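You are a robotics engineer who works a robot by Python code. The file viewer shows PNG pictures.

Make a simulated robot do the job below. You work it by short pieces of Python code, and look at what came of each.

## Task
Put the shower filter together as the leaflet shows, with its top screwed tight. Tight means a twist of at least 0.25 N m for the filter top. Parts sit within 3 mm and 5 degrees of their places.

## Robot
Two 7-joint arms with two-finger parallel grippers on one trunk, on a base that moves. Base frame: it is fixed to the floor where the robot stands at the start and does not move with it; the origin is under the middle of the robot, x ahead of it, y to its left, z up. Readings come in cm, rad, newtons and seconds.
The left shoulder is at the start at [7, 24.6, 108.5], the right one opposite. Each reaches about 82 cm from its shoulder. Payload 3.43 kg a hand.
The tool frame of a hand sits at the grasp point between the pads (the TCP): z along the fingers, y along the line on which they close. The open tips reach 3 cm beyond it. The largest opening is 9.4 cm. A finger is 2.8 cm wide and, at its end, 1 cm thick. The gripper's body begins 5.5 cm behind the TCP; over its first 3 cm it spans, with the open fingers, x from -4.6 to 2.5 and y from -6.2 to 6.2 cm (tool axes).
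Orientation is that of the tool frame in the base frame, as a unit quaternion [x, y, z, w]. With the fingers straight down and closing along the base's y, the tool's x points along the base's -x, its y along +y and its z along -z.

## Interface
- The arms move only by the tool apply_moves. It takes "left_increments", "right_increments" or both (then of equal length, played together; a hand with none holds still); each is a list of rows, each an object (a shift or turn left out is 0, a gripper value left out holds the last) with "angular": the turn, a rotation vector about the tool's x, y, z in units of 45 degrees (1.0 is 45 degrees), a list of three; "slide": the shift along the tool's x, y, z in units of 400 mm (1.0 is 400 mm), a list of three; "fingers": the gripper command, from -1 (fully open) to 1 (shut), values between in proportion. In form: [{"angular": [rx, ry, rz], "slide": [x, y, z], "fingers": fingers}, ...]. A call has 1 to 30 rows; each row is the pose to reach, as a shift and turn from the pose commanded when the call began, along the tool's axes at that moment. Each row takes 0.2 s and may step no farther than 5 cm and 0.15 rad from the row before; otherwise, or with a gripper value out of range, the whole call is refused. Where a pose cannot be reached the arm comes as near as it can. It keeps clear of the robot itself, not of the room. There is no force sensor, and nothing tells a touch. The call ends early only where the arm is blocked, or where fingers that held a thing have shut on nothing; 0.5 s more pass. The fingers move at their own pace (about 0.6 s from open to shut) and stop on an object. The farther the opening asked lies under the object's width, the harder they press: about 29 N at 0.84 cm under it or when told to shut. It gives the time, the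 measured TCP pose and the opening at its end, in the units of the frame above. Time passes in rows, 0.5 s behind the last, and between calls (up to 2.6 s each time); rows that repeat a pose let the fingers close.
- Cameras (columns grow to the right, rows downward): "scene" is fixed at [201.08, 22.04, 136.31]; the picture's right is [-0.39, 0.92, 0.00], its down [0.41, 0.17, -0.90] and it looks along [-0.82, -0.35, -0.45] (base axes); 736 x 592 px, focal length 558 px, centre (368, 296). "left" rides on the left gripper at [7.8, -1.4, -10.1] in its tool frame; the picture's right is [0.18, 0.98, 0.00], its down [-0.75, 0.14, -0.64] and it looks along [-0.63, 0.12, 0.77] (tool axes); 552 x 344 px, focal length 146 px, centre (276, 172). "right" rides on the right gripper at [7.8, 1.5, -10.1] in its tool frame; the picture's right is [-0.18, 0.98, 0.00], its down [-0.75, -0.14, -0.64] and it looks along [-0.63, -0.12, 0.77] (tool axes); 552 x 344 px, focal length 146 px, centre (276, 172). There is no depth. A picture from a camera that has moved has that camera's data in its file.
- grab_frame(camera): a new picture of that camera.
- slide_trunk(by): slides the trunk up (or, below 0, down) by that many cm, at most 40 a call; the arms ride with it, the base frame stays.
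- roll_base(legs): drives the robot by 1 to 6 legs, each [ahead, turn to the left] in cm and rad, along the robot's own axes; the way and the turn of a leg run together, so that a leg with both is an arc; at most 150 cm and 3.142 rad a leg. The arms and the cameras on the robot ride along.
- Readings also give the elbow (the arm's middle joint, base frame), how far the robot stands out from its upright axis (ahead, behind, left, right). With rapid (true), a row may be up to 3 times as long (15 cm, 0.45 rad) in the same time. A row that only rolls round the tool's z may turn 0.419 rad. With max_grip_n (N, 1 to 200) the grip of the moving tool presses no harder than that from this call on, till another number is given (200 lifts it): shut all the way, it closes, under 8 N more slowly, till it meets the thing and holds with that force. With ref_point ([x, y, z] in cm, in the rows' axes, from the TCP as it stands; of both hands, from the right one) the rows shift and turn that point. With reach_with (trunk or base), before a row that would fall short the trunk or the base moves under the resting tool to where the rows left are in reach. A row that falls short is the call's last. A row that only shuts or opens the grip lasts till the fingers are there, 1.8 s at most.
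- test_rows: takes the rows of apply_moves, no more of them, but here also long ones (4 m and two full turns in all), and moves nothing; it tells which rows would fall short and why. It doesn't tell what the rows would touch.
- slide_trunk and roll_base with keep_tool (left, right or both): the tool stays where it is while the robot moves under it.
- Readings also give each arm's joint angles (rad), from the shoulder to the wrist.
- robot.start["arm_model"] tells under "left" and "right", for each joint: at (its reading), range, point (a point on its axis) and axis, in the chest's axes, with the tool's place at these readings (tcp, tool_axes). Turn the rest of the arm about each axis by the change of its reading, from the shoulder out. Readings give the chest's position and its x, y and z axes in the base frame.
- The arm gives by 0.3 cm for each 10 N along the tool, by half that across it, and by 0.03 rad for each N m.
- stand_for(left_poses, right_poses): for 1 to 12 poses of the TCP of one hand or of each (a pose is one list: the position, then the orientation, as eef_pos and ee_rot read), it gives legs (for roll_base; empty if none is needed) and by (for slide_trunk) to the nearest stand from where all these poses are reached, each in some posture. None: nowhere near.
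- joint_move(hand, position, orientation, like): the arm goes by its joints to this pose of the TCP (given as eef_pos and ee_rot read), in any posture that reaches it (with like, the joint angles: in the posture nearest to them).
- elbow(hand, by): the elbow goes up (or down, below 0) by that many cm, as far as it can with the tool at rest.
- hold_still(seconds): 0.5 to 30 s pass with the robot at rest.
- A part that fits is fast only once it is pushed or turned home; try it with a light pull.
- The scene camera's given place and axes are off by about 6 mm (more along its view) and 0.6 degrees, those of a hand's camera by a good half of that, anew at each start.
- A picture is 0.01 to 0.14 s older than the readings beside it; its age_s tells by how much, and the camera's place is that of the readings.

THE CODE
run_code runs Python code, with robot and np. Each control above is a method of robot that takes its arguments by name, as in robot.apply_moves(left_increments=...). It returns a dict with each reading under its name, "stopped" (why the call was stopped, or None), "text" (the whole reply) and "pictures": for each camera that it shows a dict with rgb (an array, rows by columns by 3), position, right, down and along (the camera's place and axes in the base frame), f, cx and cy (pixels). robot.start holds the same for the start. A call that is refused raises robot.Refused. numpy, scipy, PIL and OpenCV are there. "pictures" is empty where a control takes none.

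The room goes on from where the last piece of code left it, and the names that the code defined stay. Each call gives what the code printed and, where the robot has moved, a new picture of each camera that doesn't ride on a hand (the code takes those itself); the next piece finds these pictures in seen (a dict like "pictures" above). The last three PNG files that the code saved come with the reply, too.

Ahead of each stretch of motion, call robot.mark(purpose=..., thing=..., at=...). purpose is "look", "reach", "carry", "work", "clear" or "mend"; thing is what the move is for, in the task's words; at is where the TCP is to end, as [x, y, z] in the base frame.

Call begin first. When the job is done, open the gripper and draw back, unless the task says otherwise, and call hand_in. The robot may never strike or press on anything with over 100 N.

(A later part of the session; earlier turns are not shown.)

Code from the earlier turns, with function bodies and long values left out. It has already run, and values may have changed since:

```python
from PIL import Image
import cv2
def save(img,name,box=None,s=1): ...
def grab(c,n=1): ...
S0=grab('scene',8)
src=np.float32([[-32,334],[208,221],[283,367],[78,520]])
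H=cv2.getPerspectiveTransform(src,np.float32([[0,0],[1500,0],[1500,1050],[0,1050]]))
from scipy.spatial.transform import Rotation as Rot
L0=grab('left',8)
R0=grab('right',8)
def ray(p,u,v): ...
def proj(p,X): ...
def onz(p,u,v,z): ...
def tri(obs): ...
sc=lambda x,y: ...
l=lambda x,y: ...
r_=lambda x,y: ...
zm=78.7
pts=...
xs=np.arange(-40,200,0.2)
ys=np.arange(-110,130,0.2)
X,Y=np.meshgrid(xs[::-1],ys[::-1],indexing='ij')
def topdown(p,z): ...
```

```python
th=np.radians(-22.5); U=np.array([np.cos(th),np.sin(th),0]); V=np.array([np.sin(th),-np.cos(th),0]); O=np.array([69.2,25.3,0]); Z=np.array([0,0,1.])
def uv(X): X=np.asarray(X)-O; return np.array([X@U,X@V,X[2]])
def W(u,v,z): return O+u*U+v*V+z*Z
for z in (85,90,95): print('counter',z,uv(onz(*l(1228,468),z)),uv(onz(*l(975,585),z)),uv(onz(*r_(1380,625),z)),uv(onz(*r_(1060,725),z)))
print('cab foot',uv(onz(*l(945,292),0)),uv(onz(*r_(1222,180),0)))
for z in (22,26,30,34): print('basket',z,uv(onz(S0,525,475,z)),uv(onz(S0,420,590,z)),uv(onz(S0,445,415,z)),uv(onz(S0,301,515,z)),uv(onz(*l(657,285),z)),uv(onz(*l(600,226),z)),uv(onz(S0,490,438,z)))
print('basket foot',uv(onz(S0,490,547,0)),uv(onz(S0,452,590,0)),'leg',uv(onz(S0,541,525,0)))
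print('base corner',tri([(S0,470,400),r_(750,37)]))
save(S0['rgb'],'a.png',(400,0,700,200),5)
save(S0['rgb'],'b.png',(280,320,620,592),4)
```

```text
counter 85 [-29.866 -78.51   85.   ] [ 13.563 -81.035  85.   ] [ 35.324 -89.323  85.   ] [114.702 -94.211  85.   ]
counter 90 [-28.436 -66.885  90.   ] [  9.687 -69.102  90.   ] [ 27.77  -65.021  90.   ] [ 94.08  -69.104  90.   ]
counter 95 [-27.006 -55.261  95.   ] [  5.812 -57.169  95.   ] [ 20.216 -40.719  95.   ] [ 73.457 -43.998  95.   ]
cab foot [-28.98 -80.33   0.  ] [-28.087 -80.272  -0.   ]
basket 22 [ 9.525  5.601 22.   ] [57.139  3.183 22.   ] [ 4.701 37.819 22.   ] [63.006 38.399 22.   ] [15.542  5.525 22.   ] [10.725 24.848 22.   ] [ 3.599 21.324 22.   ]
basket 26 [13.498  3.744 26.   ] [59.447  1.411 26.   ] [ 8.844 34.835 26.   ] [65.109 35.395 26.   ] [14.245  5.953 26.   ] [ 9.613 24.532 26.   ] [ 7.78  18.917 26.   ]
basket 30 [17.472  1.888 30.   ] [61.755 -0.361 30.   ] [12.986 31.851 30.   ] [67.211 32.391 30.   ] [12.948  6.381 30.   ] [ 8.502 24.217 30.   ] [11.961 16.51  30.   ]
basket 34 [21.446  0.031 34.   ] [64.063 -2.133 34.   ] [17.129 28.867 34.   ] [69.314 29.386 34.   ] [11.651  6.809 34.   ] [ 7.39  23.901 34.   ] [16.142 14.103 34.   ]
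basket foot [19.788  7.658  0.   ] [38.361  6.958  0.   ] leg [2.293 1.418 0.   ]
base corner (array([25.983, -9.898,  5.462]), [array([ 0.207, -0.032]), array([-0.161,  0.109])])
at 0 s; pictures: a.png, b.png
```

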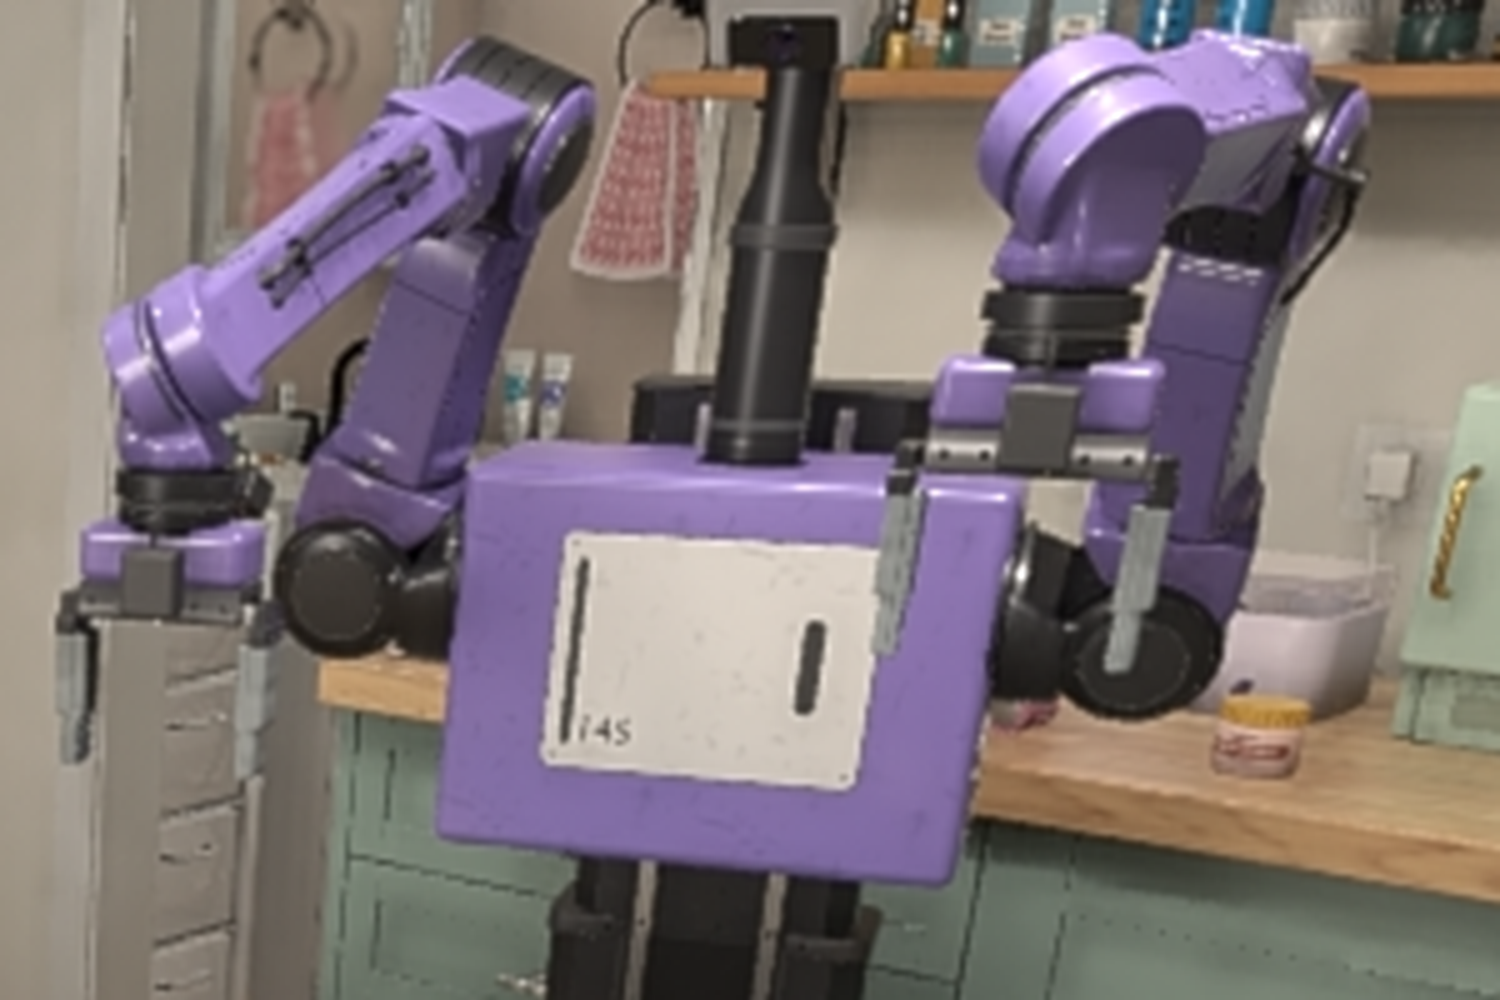

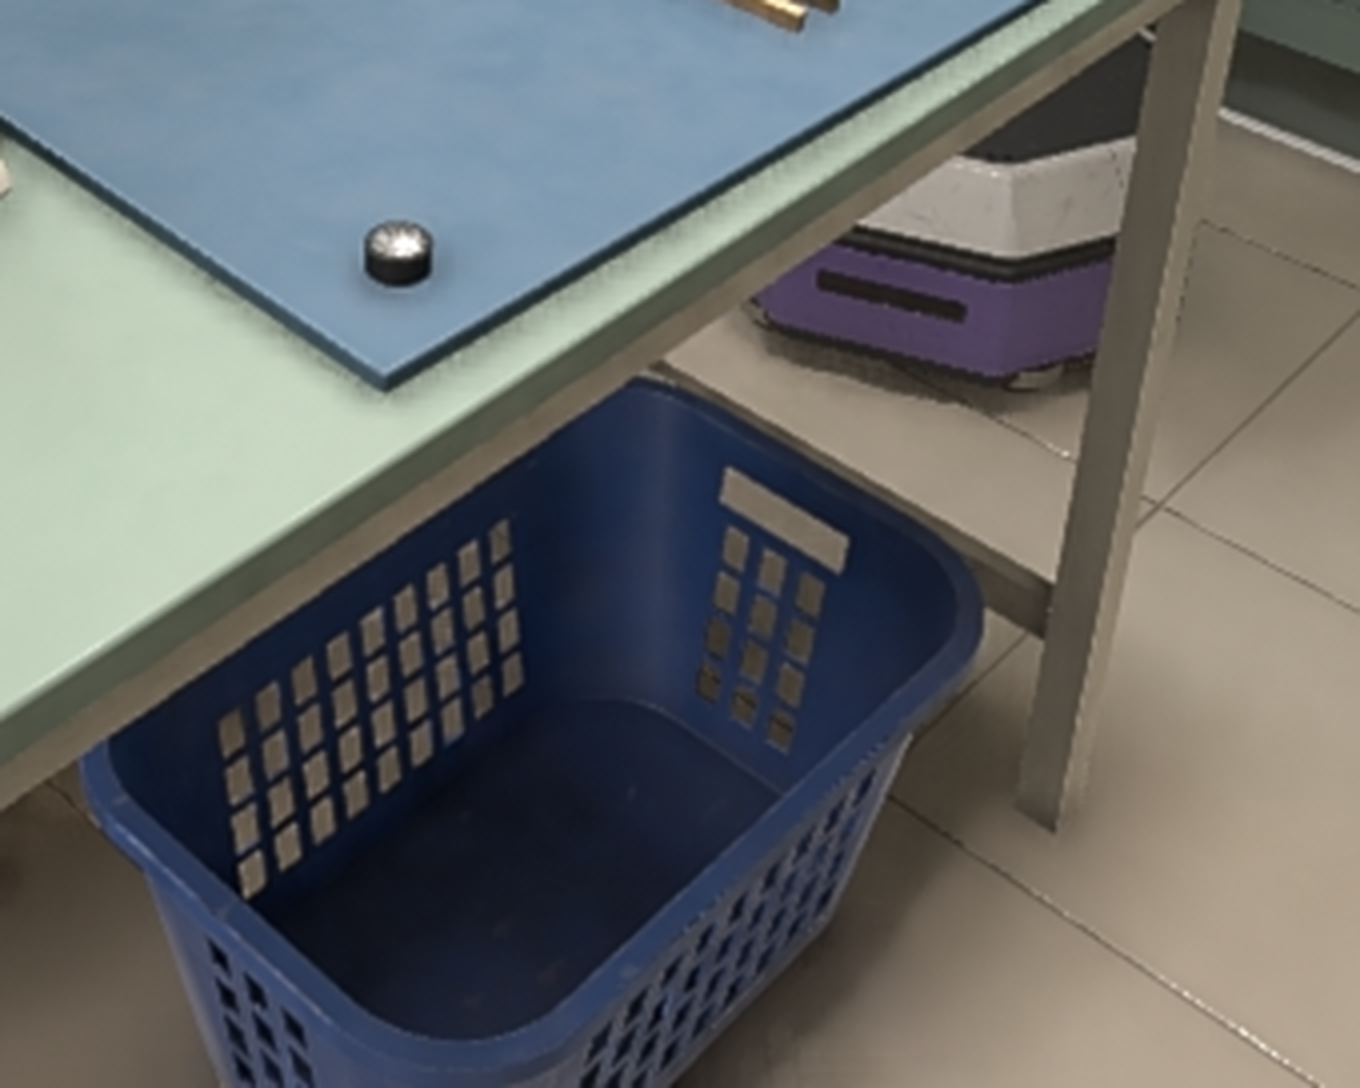

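```python
AM=robot.start['arm_model']
ST=dict(robot.start)
def cur(h): return np.array(ST[h+'_eef_pos'],float),Rot.from_quat(ST[h+'_ee_rot'])
def row(p0,R0_,p,R,f=None):
    d={'angular':list((R0_.inv()*R).as_rotvec()/(np.pi/4)),'slide':list(R0_.inv().apply(np.asarray(p)-p0)/40)}
    if f is not None: d['fingers']=float(np.clip(f,-1,1))
    return d
def fk(h,q,full=False):
    m=AM[h]; Rm=np.eye(3); t=np.zeros(3); pts=[]
    for i in range(7):
        a=np.array(m['axis'][i]);a/=np.linalg.norm(a);p=np.array(m['point'][i])
        pts.append(Rm@p+t)
        Ri=Rot.from_rotvec(a*(q[i]-m['at'][i])).as_matrix()
        t=t+Rm@(p-Ri@p); Rm=Rm@Ri
    out=(Rm@np.array(m['tcp'])+t, Rm@np.array(m['tool_axes']).T)
    return out+(np.array(pts),) if full else out
for q4 in (0.035,0.2,0.4,0.6,0.8,2.513):
    q=list(AM['left']['at']);q[3]=q4; pp=fk('left',q,True)[2]; print(q4,np.linalg.norm(pp[5]-pp[1]))
D=Rot.from_quat([0,1,0,0])
for h,s in (('left',1),('right',-1)):
    p0,Rr=cur(h)
    for X_ in ([61.7,0,90],[63,0,90],[64,0,90],[35,35*s,82],[37,13*s,85]):
        print(h,X_,robot.test_rows(**{h+'_increments':[row(p0,Rr,X_,D)]})['text'][:400])
```

```text
0.035 62.48854740660034
0.2 62.67605828729862
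0.4 62.33477979601904
0.6 61.37393886979446
0.8 59.80329281470061
2.513 25.292279051187514
left [61.7, 0, 90] every row is in reach
left [63, 0, 90] every row is in reach
left [64, 0, 90] every row is in reach
left [35, 35, 82] every row is in reach
left [37, 13, 85] every row is in reach
right [61.7, 0, 90] every row is in reach
right [63, 0, 90] every row is in reach
right [64, 0, 90] every row is in reach
right [35, -35, 82] every row is in reach
right [37, -13, 85] right hand would fall short: row 1 (row 1: the arm would meet the robot's body; short by 25.0 cm and 0.0 rad; another posture of the arm reaches the last pose; with reach_with the robot looks for a place from which the rows are in reach)
at 0 s; pictures: scene
```

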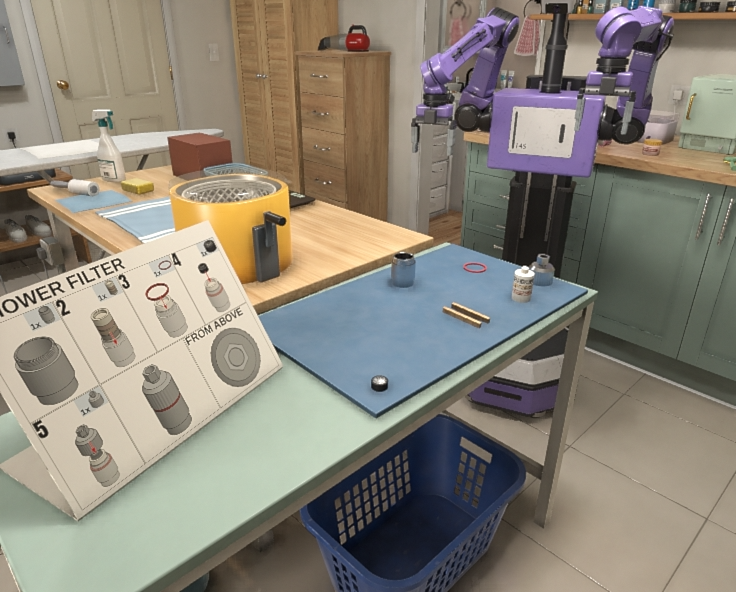

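```python
def view(p,target,f=900,size=(1100,700),up=Z):
    a=np.asarray(target)-p['position'];a/=np.linalg.norm(a); rr=np.cross(a,up);rr/=np.linalg.norm(rr); dd=np.cross(a,rr)
    uu,vv=np.meshgrid(np.arange(size[0])+.5-size[0]/2,np.arange(size[1])+.5-size[1]/2)
    dirs=a+rr*uu[...,None]/f+dd*vv[...,None]/f
    m=(proj(p,p['position']+dirs*10)-0.5).astype(np.float32); m[dirs@p['along']<0.05]=-50
    return dict(rgb=cv2.remap(p['rgb'],m[...,0],m[...,1],cv2.INTER_CUBIC),position=p['position'],right=rr,down=dd,along=a,f=f,cx=size[0]/2,cy=size[1]/2)
va=view(L0,W(0,-85,95),700); vb=view(R0,W(0,-85,95),1100)
save(va['rgb'],'a.png');save(vb['rgb'],'b.png')
```

```text
at 0 s; pictures: a.png, b.png
```

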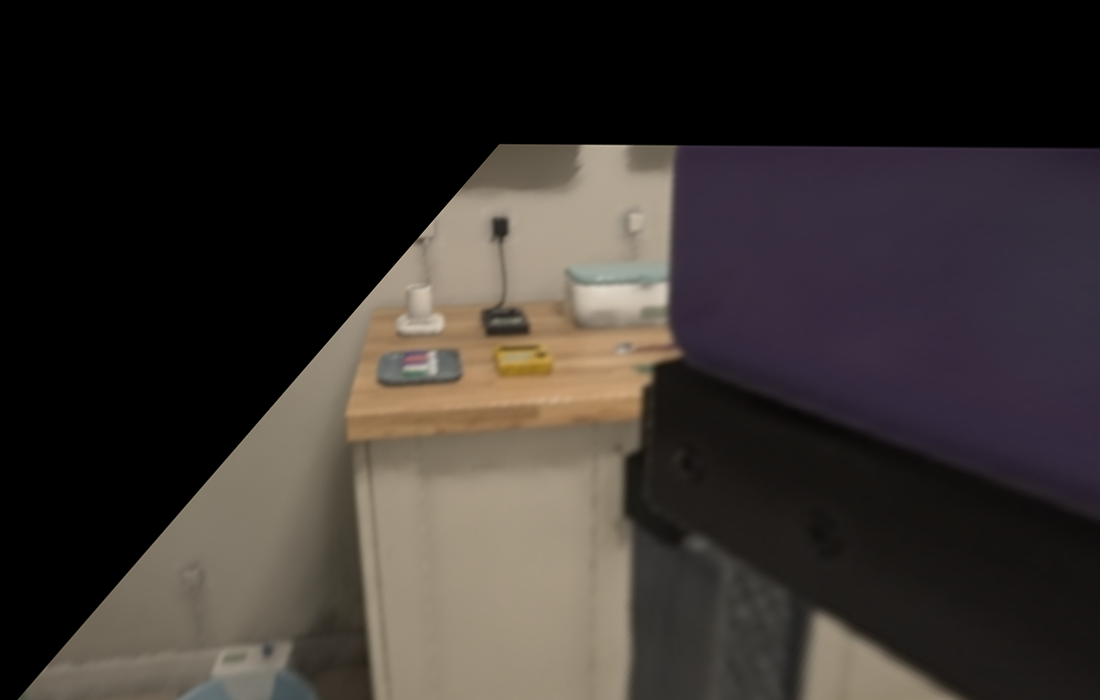

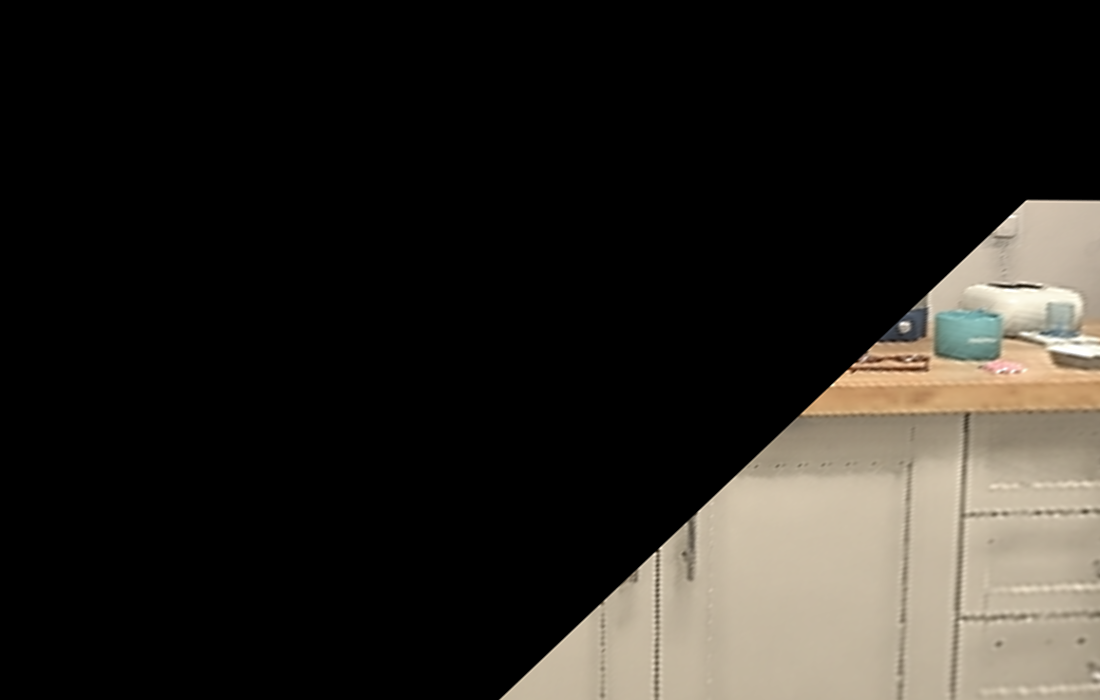

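```python
LOG=[]
def upd(r,show=True):
    ST.update({k:v for k,v in r.items() if k!='pictures'}); LOG.append({k:v for k,v in r.items() if k!='pictures'})
    if show: print(r['text'])
    return r
robot.mark(purpose='reach',thing='filter cartridge',at=[82.1,9.3,86])
r=upd(robot.roll_base(legs=[[11.6*np.radians(52.5),np.radians(52.5)],[53,0],[35*np.radians(40),-np.radians(40)]]))
b=ST['robot x, y, heading']; print(uv([b[0],b[1],0]),np.degrees(b[2])+22.5, uv(ST['chest position']),'plan',-35*np.sin(np.radians(35)),-35*np.cos(np.radians(35)))
L1=grab('left',4);R1=grab('right',4);S1=grab('scene',4)
save(L1['rgb'],'a.png',None,2.5);save(R1['rgb'],'b.png',None,2.5)
```

```text
time_s: 7.8
left_eef_pos: [108.26, 90.48, 115.73]
left_ee_rot: [-0.119, 0.993, 0.0, 0.0]
left_grip_width: 9.35
left_joint angles: [2.735, 0.061, 0.271, 1.253, 0.414, -1.826, 0.812]
left_elbow: [74.42, 90.43, 133.81]
right_eef_pos: [109.98, 45.3, 105.17]
right_ee_rot: [-0.119, 0.993, 0.0, -0.001]
right_grip_width: 9.4
right_joint angles: [2.96, -0.326, -0.244, 1.908, 0.778, -1.368, 0.028]
right_elbow: [78.16, 48.07, 135.51]
trunk travel left (down, up): [-66.5, 17.5]
robot x, y, heading: [59.91, 60.1, 0.233]
stands out: [59.9, 27.2, 31.6, 32.3]
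chest position: [60.25, 60.2, 108.51]
chest axes: [[0.972, 0.2348, -0.0009], [-0.2348, 0.972, 0.0004], [0.0009, -0.0002, 1.0]]
[-21.9   -28.596   0.   ] 35.84991662654818 [-21.624 -28.818 108.51 ] plan -20.07517527228661 -28.670321550114714
at 8 s; pictures: scene, a.png, b.png
```

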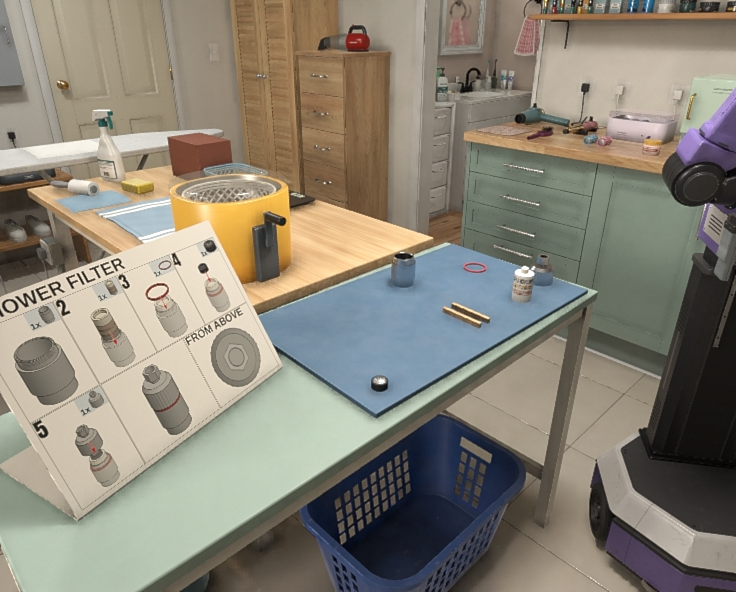

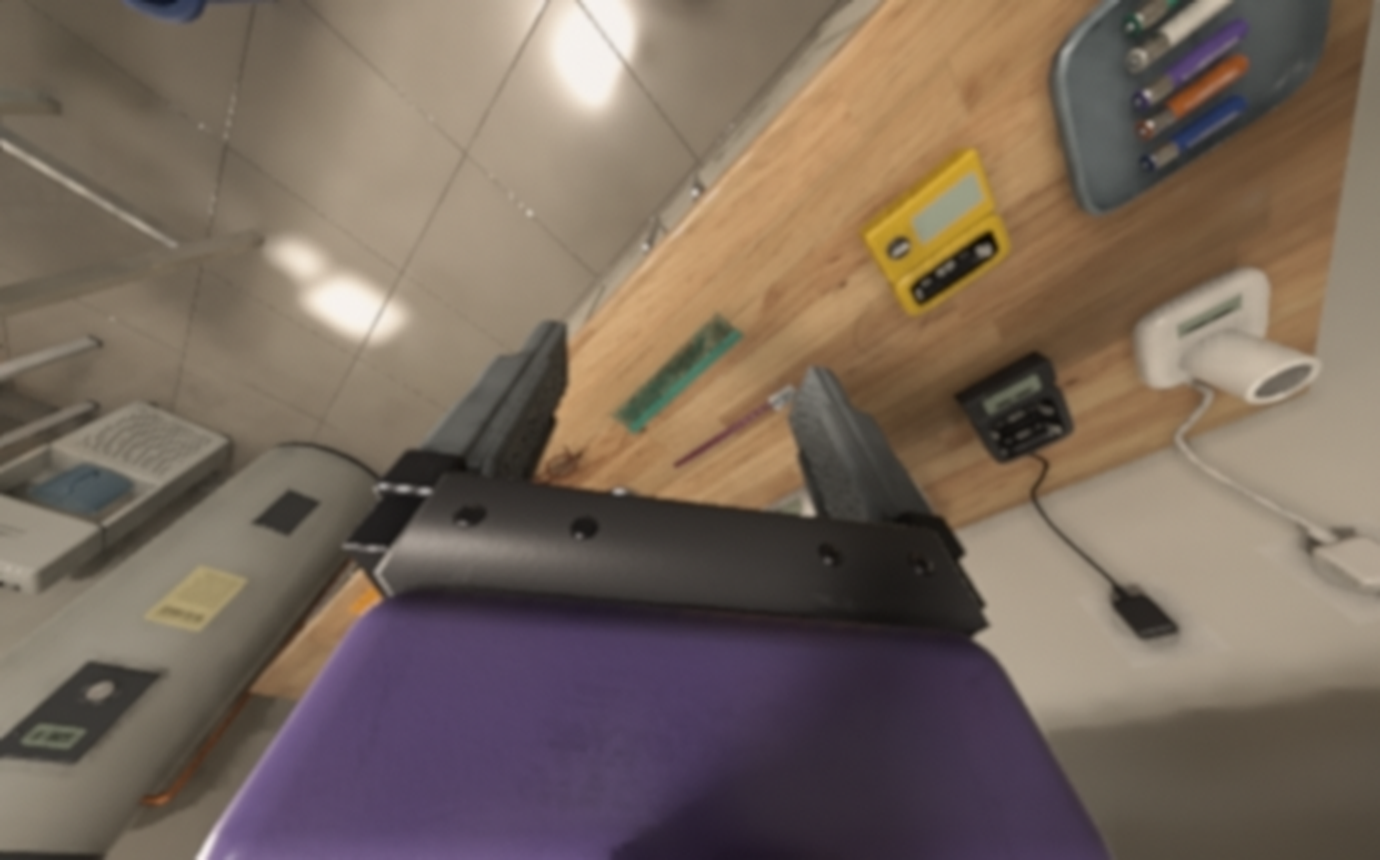

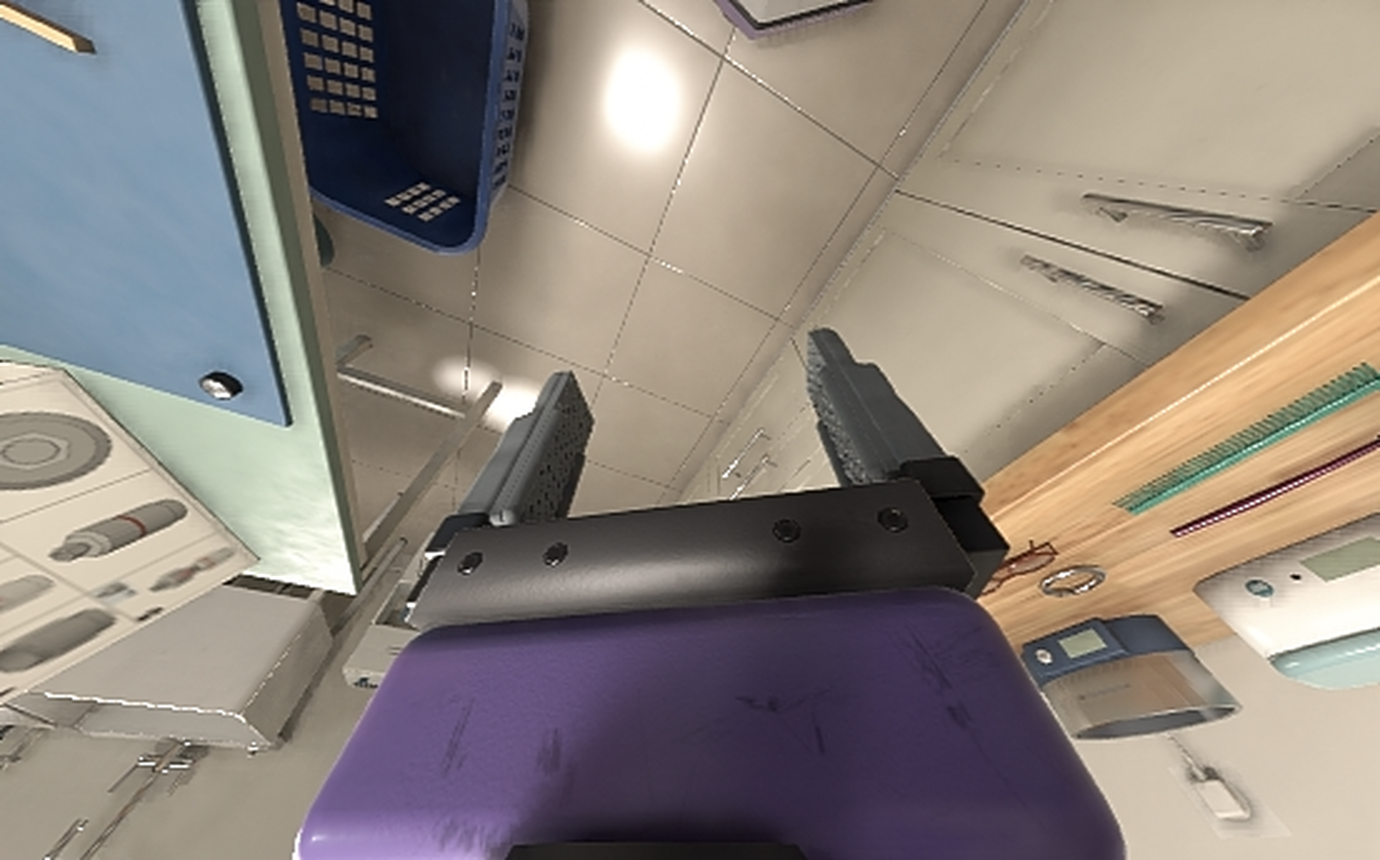

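```python
l=lambda x,y:(L1,x/2.5,y/2.5)
r_=lambda x,y:(R1,x/2.5,y/2.5)
X_,e=tri([l(676,465),r_(1173,535)]);print('pen tip',uv(X_),e)
zc=X_[2]-.3
print(uv(onz(*l(885,0),zc)),uv(onz(*l(575,335),zc)),uv(onz(*r_(1380,255),zc)),uv(onz(*r_(1000,505),zc)))
for a,b_ in (((697,185),(1258,240)),((648,243),(1153,315))):
    X_,e=tri([l(*a),r_(*b_)]);print('handle',uv(X_),e)
for z in (24,26,28): print(z,uv(onz(*r_(503,60),z)),uv(onz(*r_(486,215),z)),uv(onz(S0,505,503,z)),uv(onz(S0,425,575,z)))
X_,e=tri([(S0,376.3,413.5),r_(287,424)]);print('mat',uv(X_),e)
X_,e=tri([(S0,379.6,380.5),r_(217,388)]);print('mesh',uv(X_),e)
X_,e=tri([(S0,78,520),r_(258,562)]);print('leaf',uv(X_),e)
print(uv(onz(*r_(356,594),77.8)),uv(onz(*r_(232,0),77.8)))
```

```text
pen tip [ 31.215 -93.519  91.846] [array([-0.375,  0.75 ]), array([ 0.203, -1.007])]
[ -7.004 -73.438  91.546] [ 25.441 -73.377  91.546] [ 10.471 -71.327  91.546] [ 36.395 -72.457  91.546]
handle [  9.299 -73.518  83.932] [array([-1.765,  4.196]), array([ 4.887, -5.519])]
handle [ 16.362 -73.671  83.539] [array([-1.081,  2.587]), array([ 2.118, -3.231])]
24 [29.331  2.658 24.   ] [55.863  2.783 24.   ] [23.919  2.981 24.   ] [54.687  3.924 24.   ]
26 [29.194  1.926 26.   ] [55.145  2.048 26.   ] [25.685  2.083 26.   ] [55.905  3.009 26.   ]
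28 [29.057  1.193 28.   ] [54.427  1.313 28.   ] [27.451  1.185 28.   ] [57.123  2.094 28.   ]
mat [71.604  3.019 79.156] [array([0.391, 0.702]), array([-0.636,  0.059])]
mesh [66.416  7.417 80.861] [array([0.254, 0.53 ]), array([-0.628,  0.04 ])]
leaf [113.799  14.767  78.985] [array([0.253, 0.668]), array([-0.335,  0.084])]
[123.25   0.43  77.8 ] [30.53  -0.143 77.8  ]
at 8 s; pictures: none, as the robot has not moved
```

```python
r=upd(robot.roll_base(legs=[[33*np.radians(36.1),-np.radians(36.1)],[25.7,0],[7.8*np.pi/2,-np.pi/2]]))
b=ST['robot x, y, heading']; print(uv([b[0],b[1],0]),np.degrees(b[2])+22.5, uv(ST['chest position']))
L2=grab('left',6);R2=grab('right',6);S2=grab('scene',4)
save(L2['rgb'],'a.png',None,2.5);save(R2['rgb'],'b.png',None,2.5)
```

```text
time_s: 15.7
left_eef_pos: [103.21, -17.52, 115.81]
left_ee_rot: [0.838, 0.546, -0.001, 0.0]
left_grip_width: 9.35
left_joint angles: [2.735, 0.061, 0.271, 1.253, 0.414, -1.826, 0.812]
left_elbow: [123.33, 9.44, 134.07]
right_eef_pos: [66.32, 8.28, 105.19]
right_ee_rot: [0.838, 0.546, 0.0, 0.0]
right_grip_width: 9.4
right_joint angles: [2.96, -0.326, -0.243, 1.909, 0.777, -1.367, 0.03]
right_elbow: [87.82, 31.96, 135.07]
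trunk travel left (down, up): [-66.5, 17.5]
robot x, y, heading: [108.35, 39.06, -1.986]
stands out: [59.9, 27.2, 31.6, 32.3]
chest position: [108.3, 38.98, 108.49]
chest axes: [[-0.4028, -0.9153, -0.0001], [0.9153, -0.4028, 0.0001], [-0.0001, -0.0001, 1.0]]
[ 30.904 -27.695   0.   ] -91.2894181129815 [ 30.889 -27.602 108.49 ]
at 16 s; pictures: scene, a.png, b.png
```

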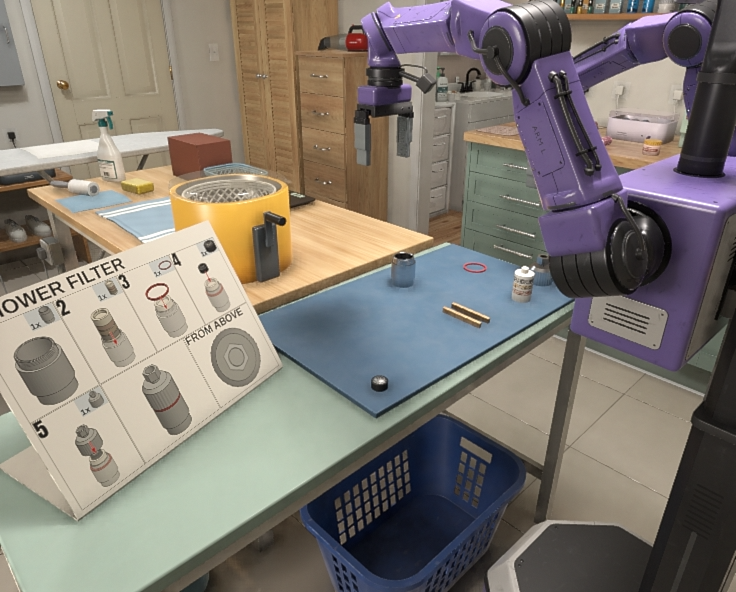

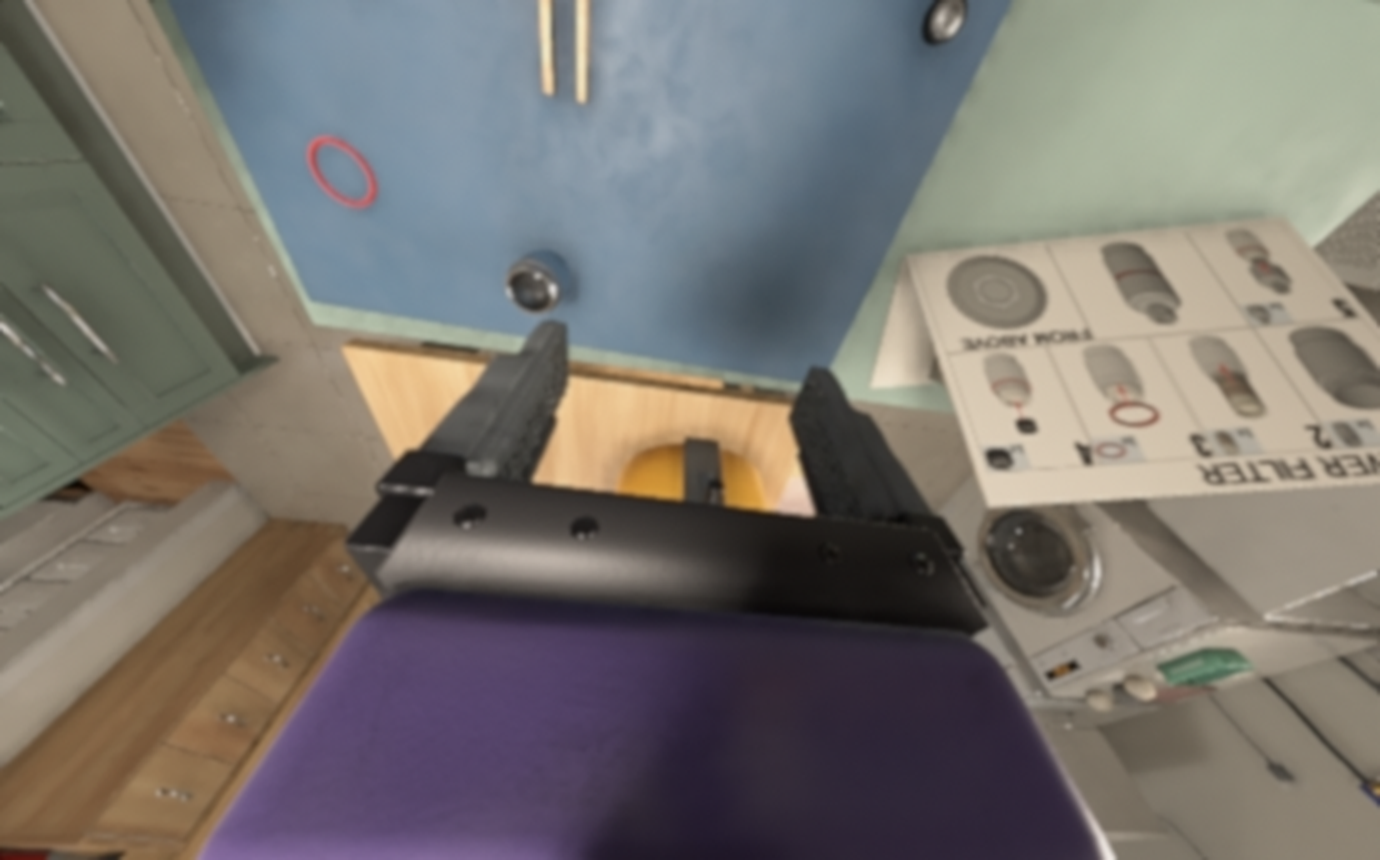

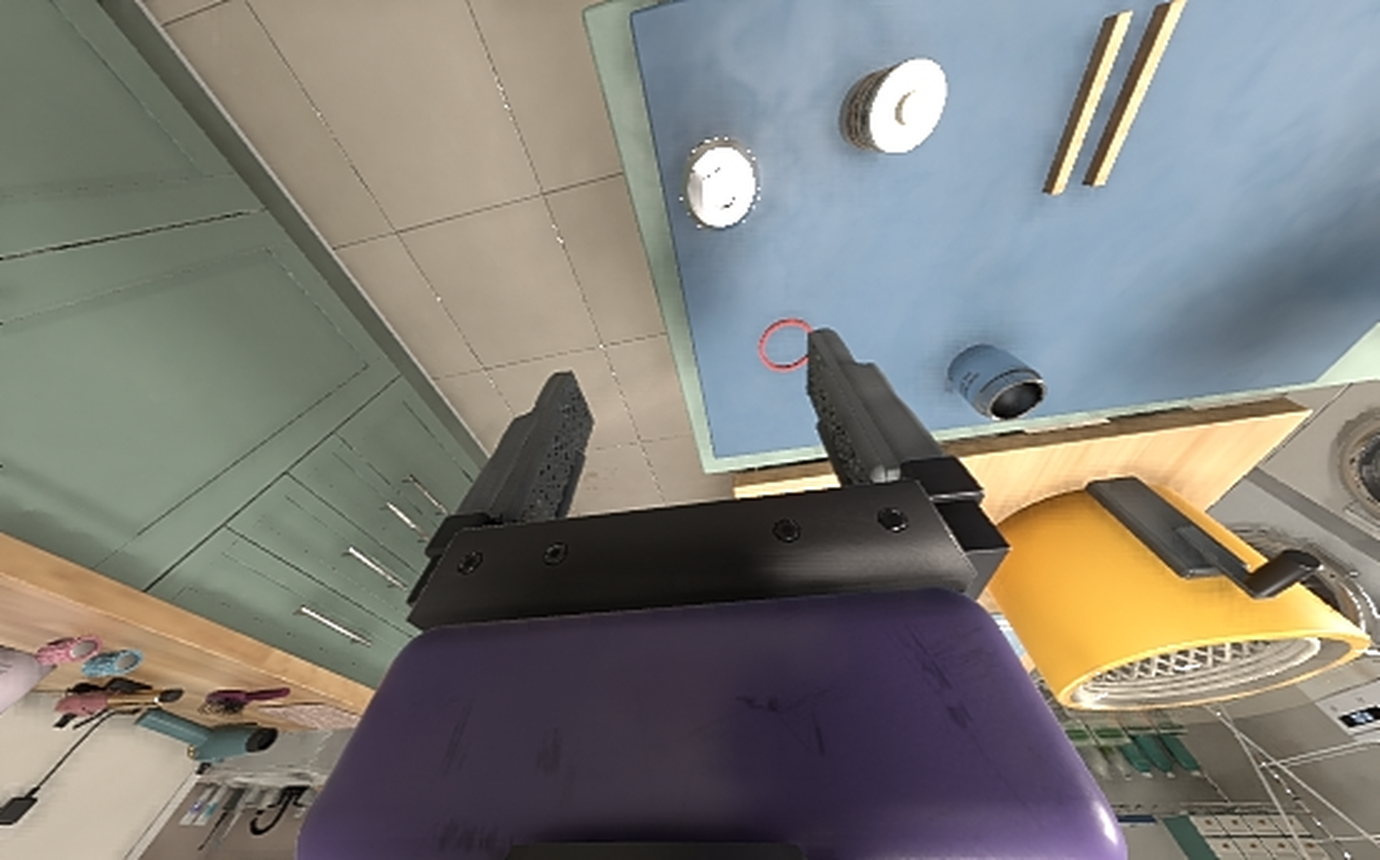

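```python
VW=dict(S=S2,L0=L0,R0=R0,L1=L1,R1=R1,L2=L2,R2=R2)
for k,st in (('0',robot.start),('1',LOG[0]),('2',LOG[1])):
    for h in ('left','right'):
        p=VW[h[0].upper()+k]; p['hand']=h; p['tp']=np.array(st[h+'_eef_pos']); p['tR']=Rot.from_quat(st[h+'_ee_rot'])
        Ri=p['tR'].inv(); print(h,st[h+'_ee_rot'],Ri.apply(p['position']-p['tp']),np.round(Ri.apply(p['right']),4).tolist(),np.round(Ri.apply(p['along']),4).tolist())
save(R2['rgb'],'a.png',(225,0,485,100),6)
save(R2['rgb'],'b.png',(160,120,430,260),5.6)
save(L2['rgb'],'c.png',(110,0,410,260),5)
```

```text
left [0.0, 1.0, 0.0, 0.0] [  7.76  -1.36 -10.1 ] [0.1843, 0.9828, -0.0007] [-0.6303, 0.1188, 0.7672]
right [0.0, 1.0, 0.0, 0.0] [  7.87   1.52 -10.07] [-0.1848, 0.9828, 0.0] [-0.631, -0.1187, 0.7666]
left [-0.119, 0.993, 0.0, 0.0] [  7.652  -1.505 -10.25 ] [0.1832, 0.9831, -0.0009] [-0.6304, 0.1182, 0.7672]
right [-0.119, 0.993, 0.0, -0.001] [  7.578   1.47  -10.215] [-0.1851, 0.9828, -0.0011] [-0.6315, -0.1181, 0.7663]
left [0.838, 0.546, -0.001, 0.0] [  7.659  -1.368 -10.211] [0.185, 0.9827, -0.0025] [-0.6288, 0.1203, 0.7682]
right [0.838, 0.546, 0.0, 0.0] [  7.822   1.596 -10.17 ] [-0.184, 0.9829, 0.0] [-0.6304, -0.118, 0.7672]
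at 16 s; pictures: a.png, b.png, c.png
```

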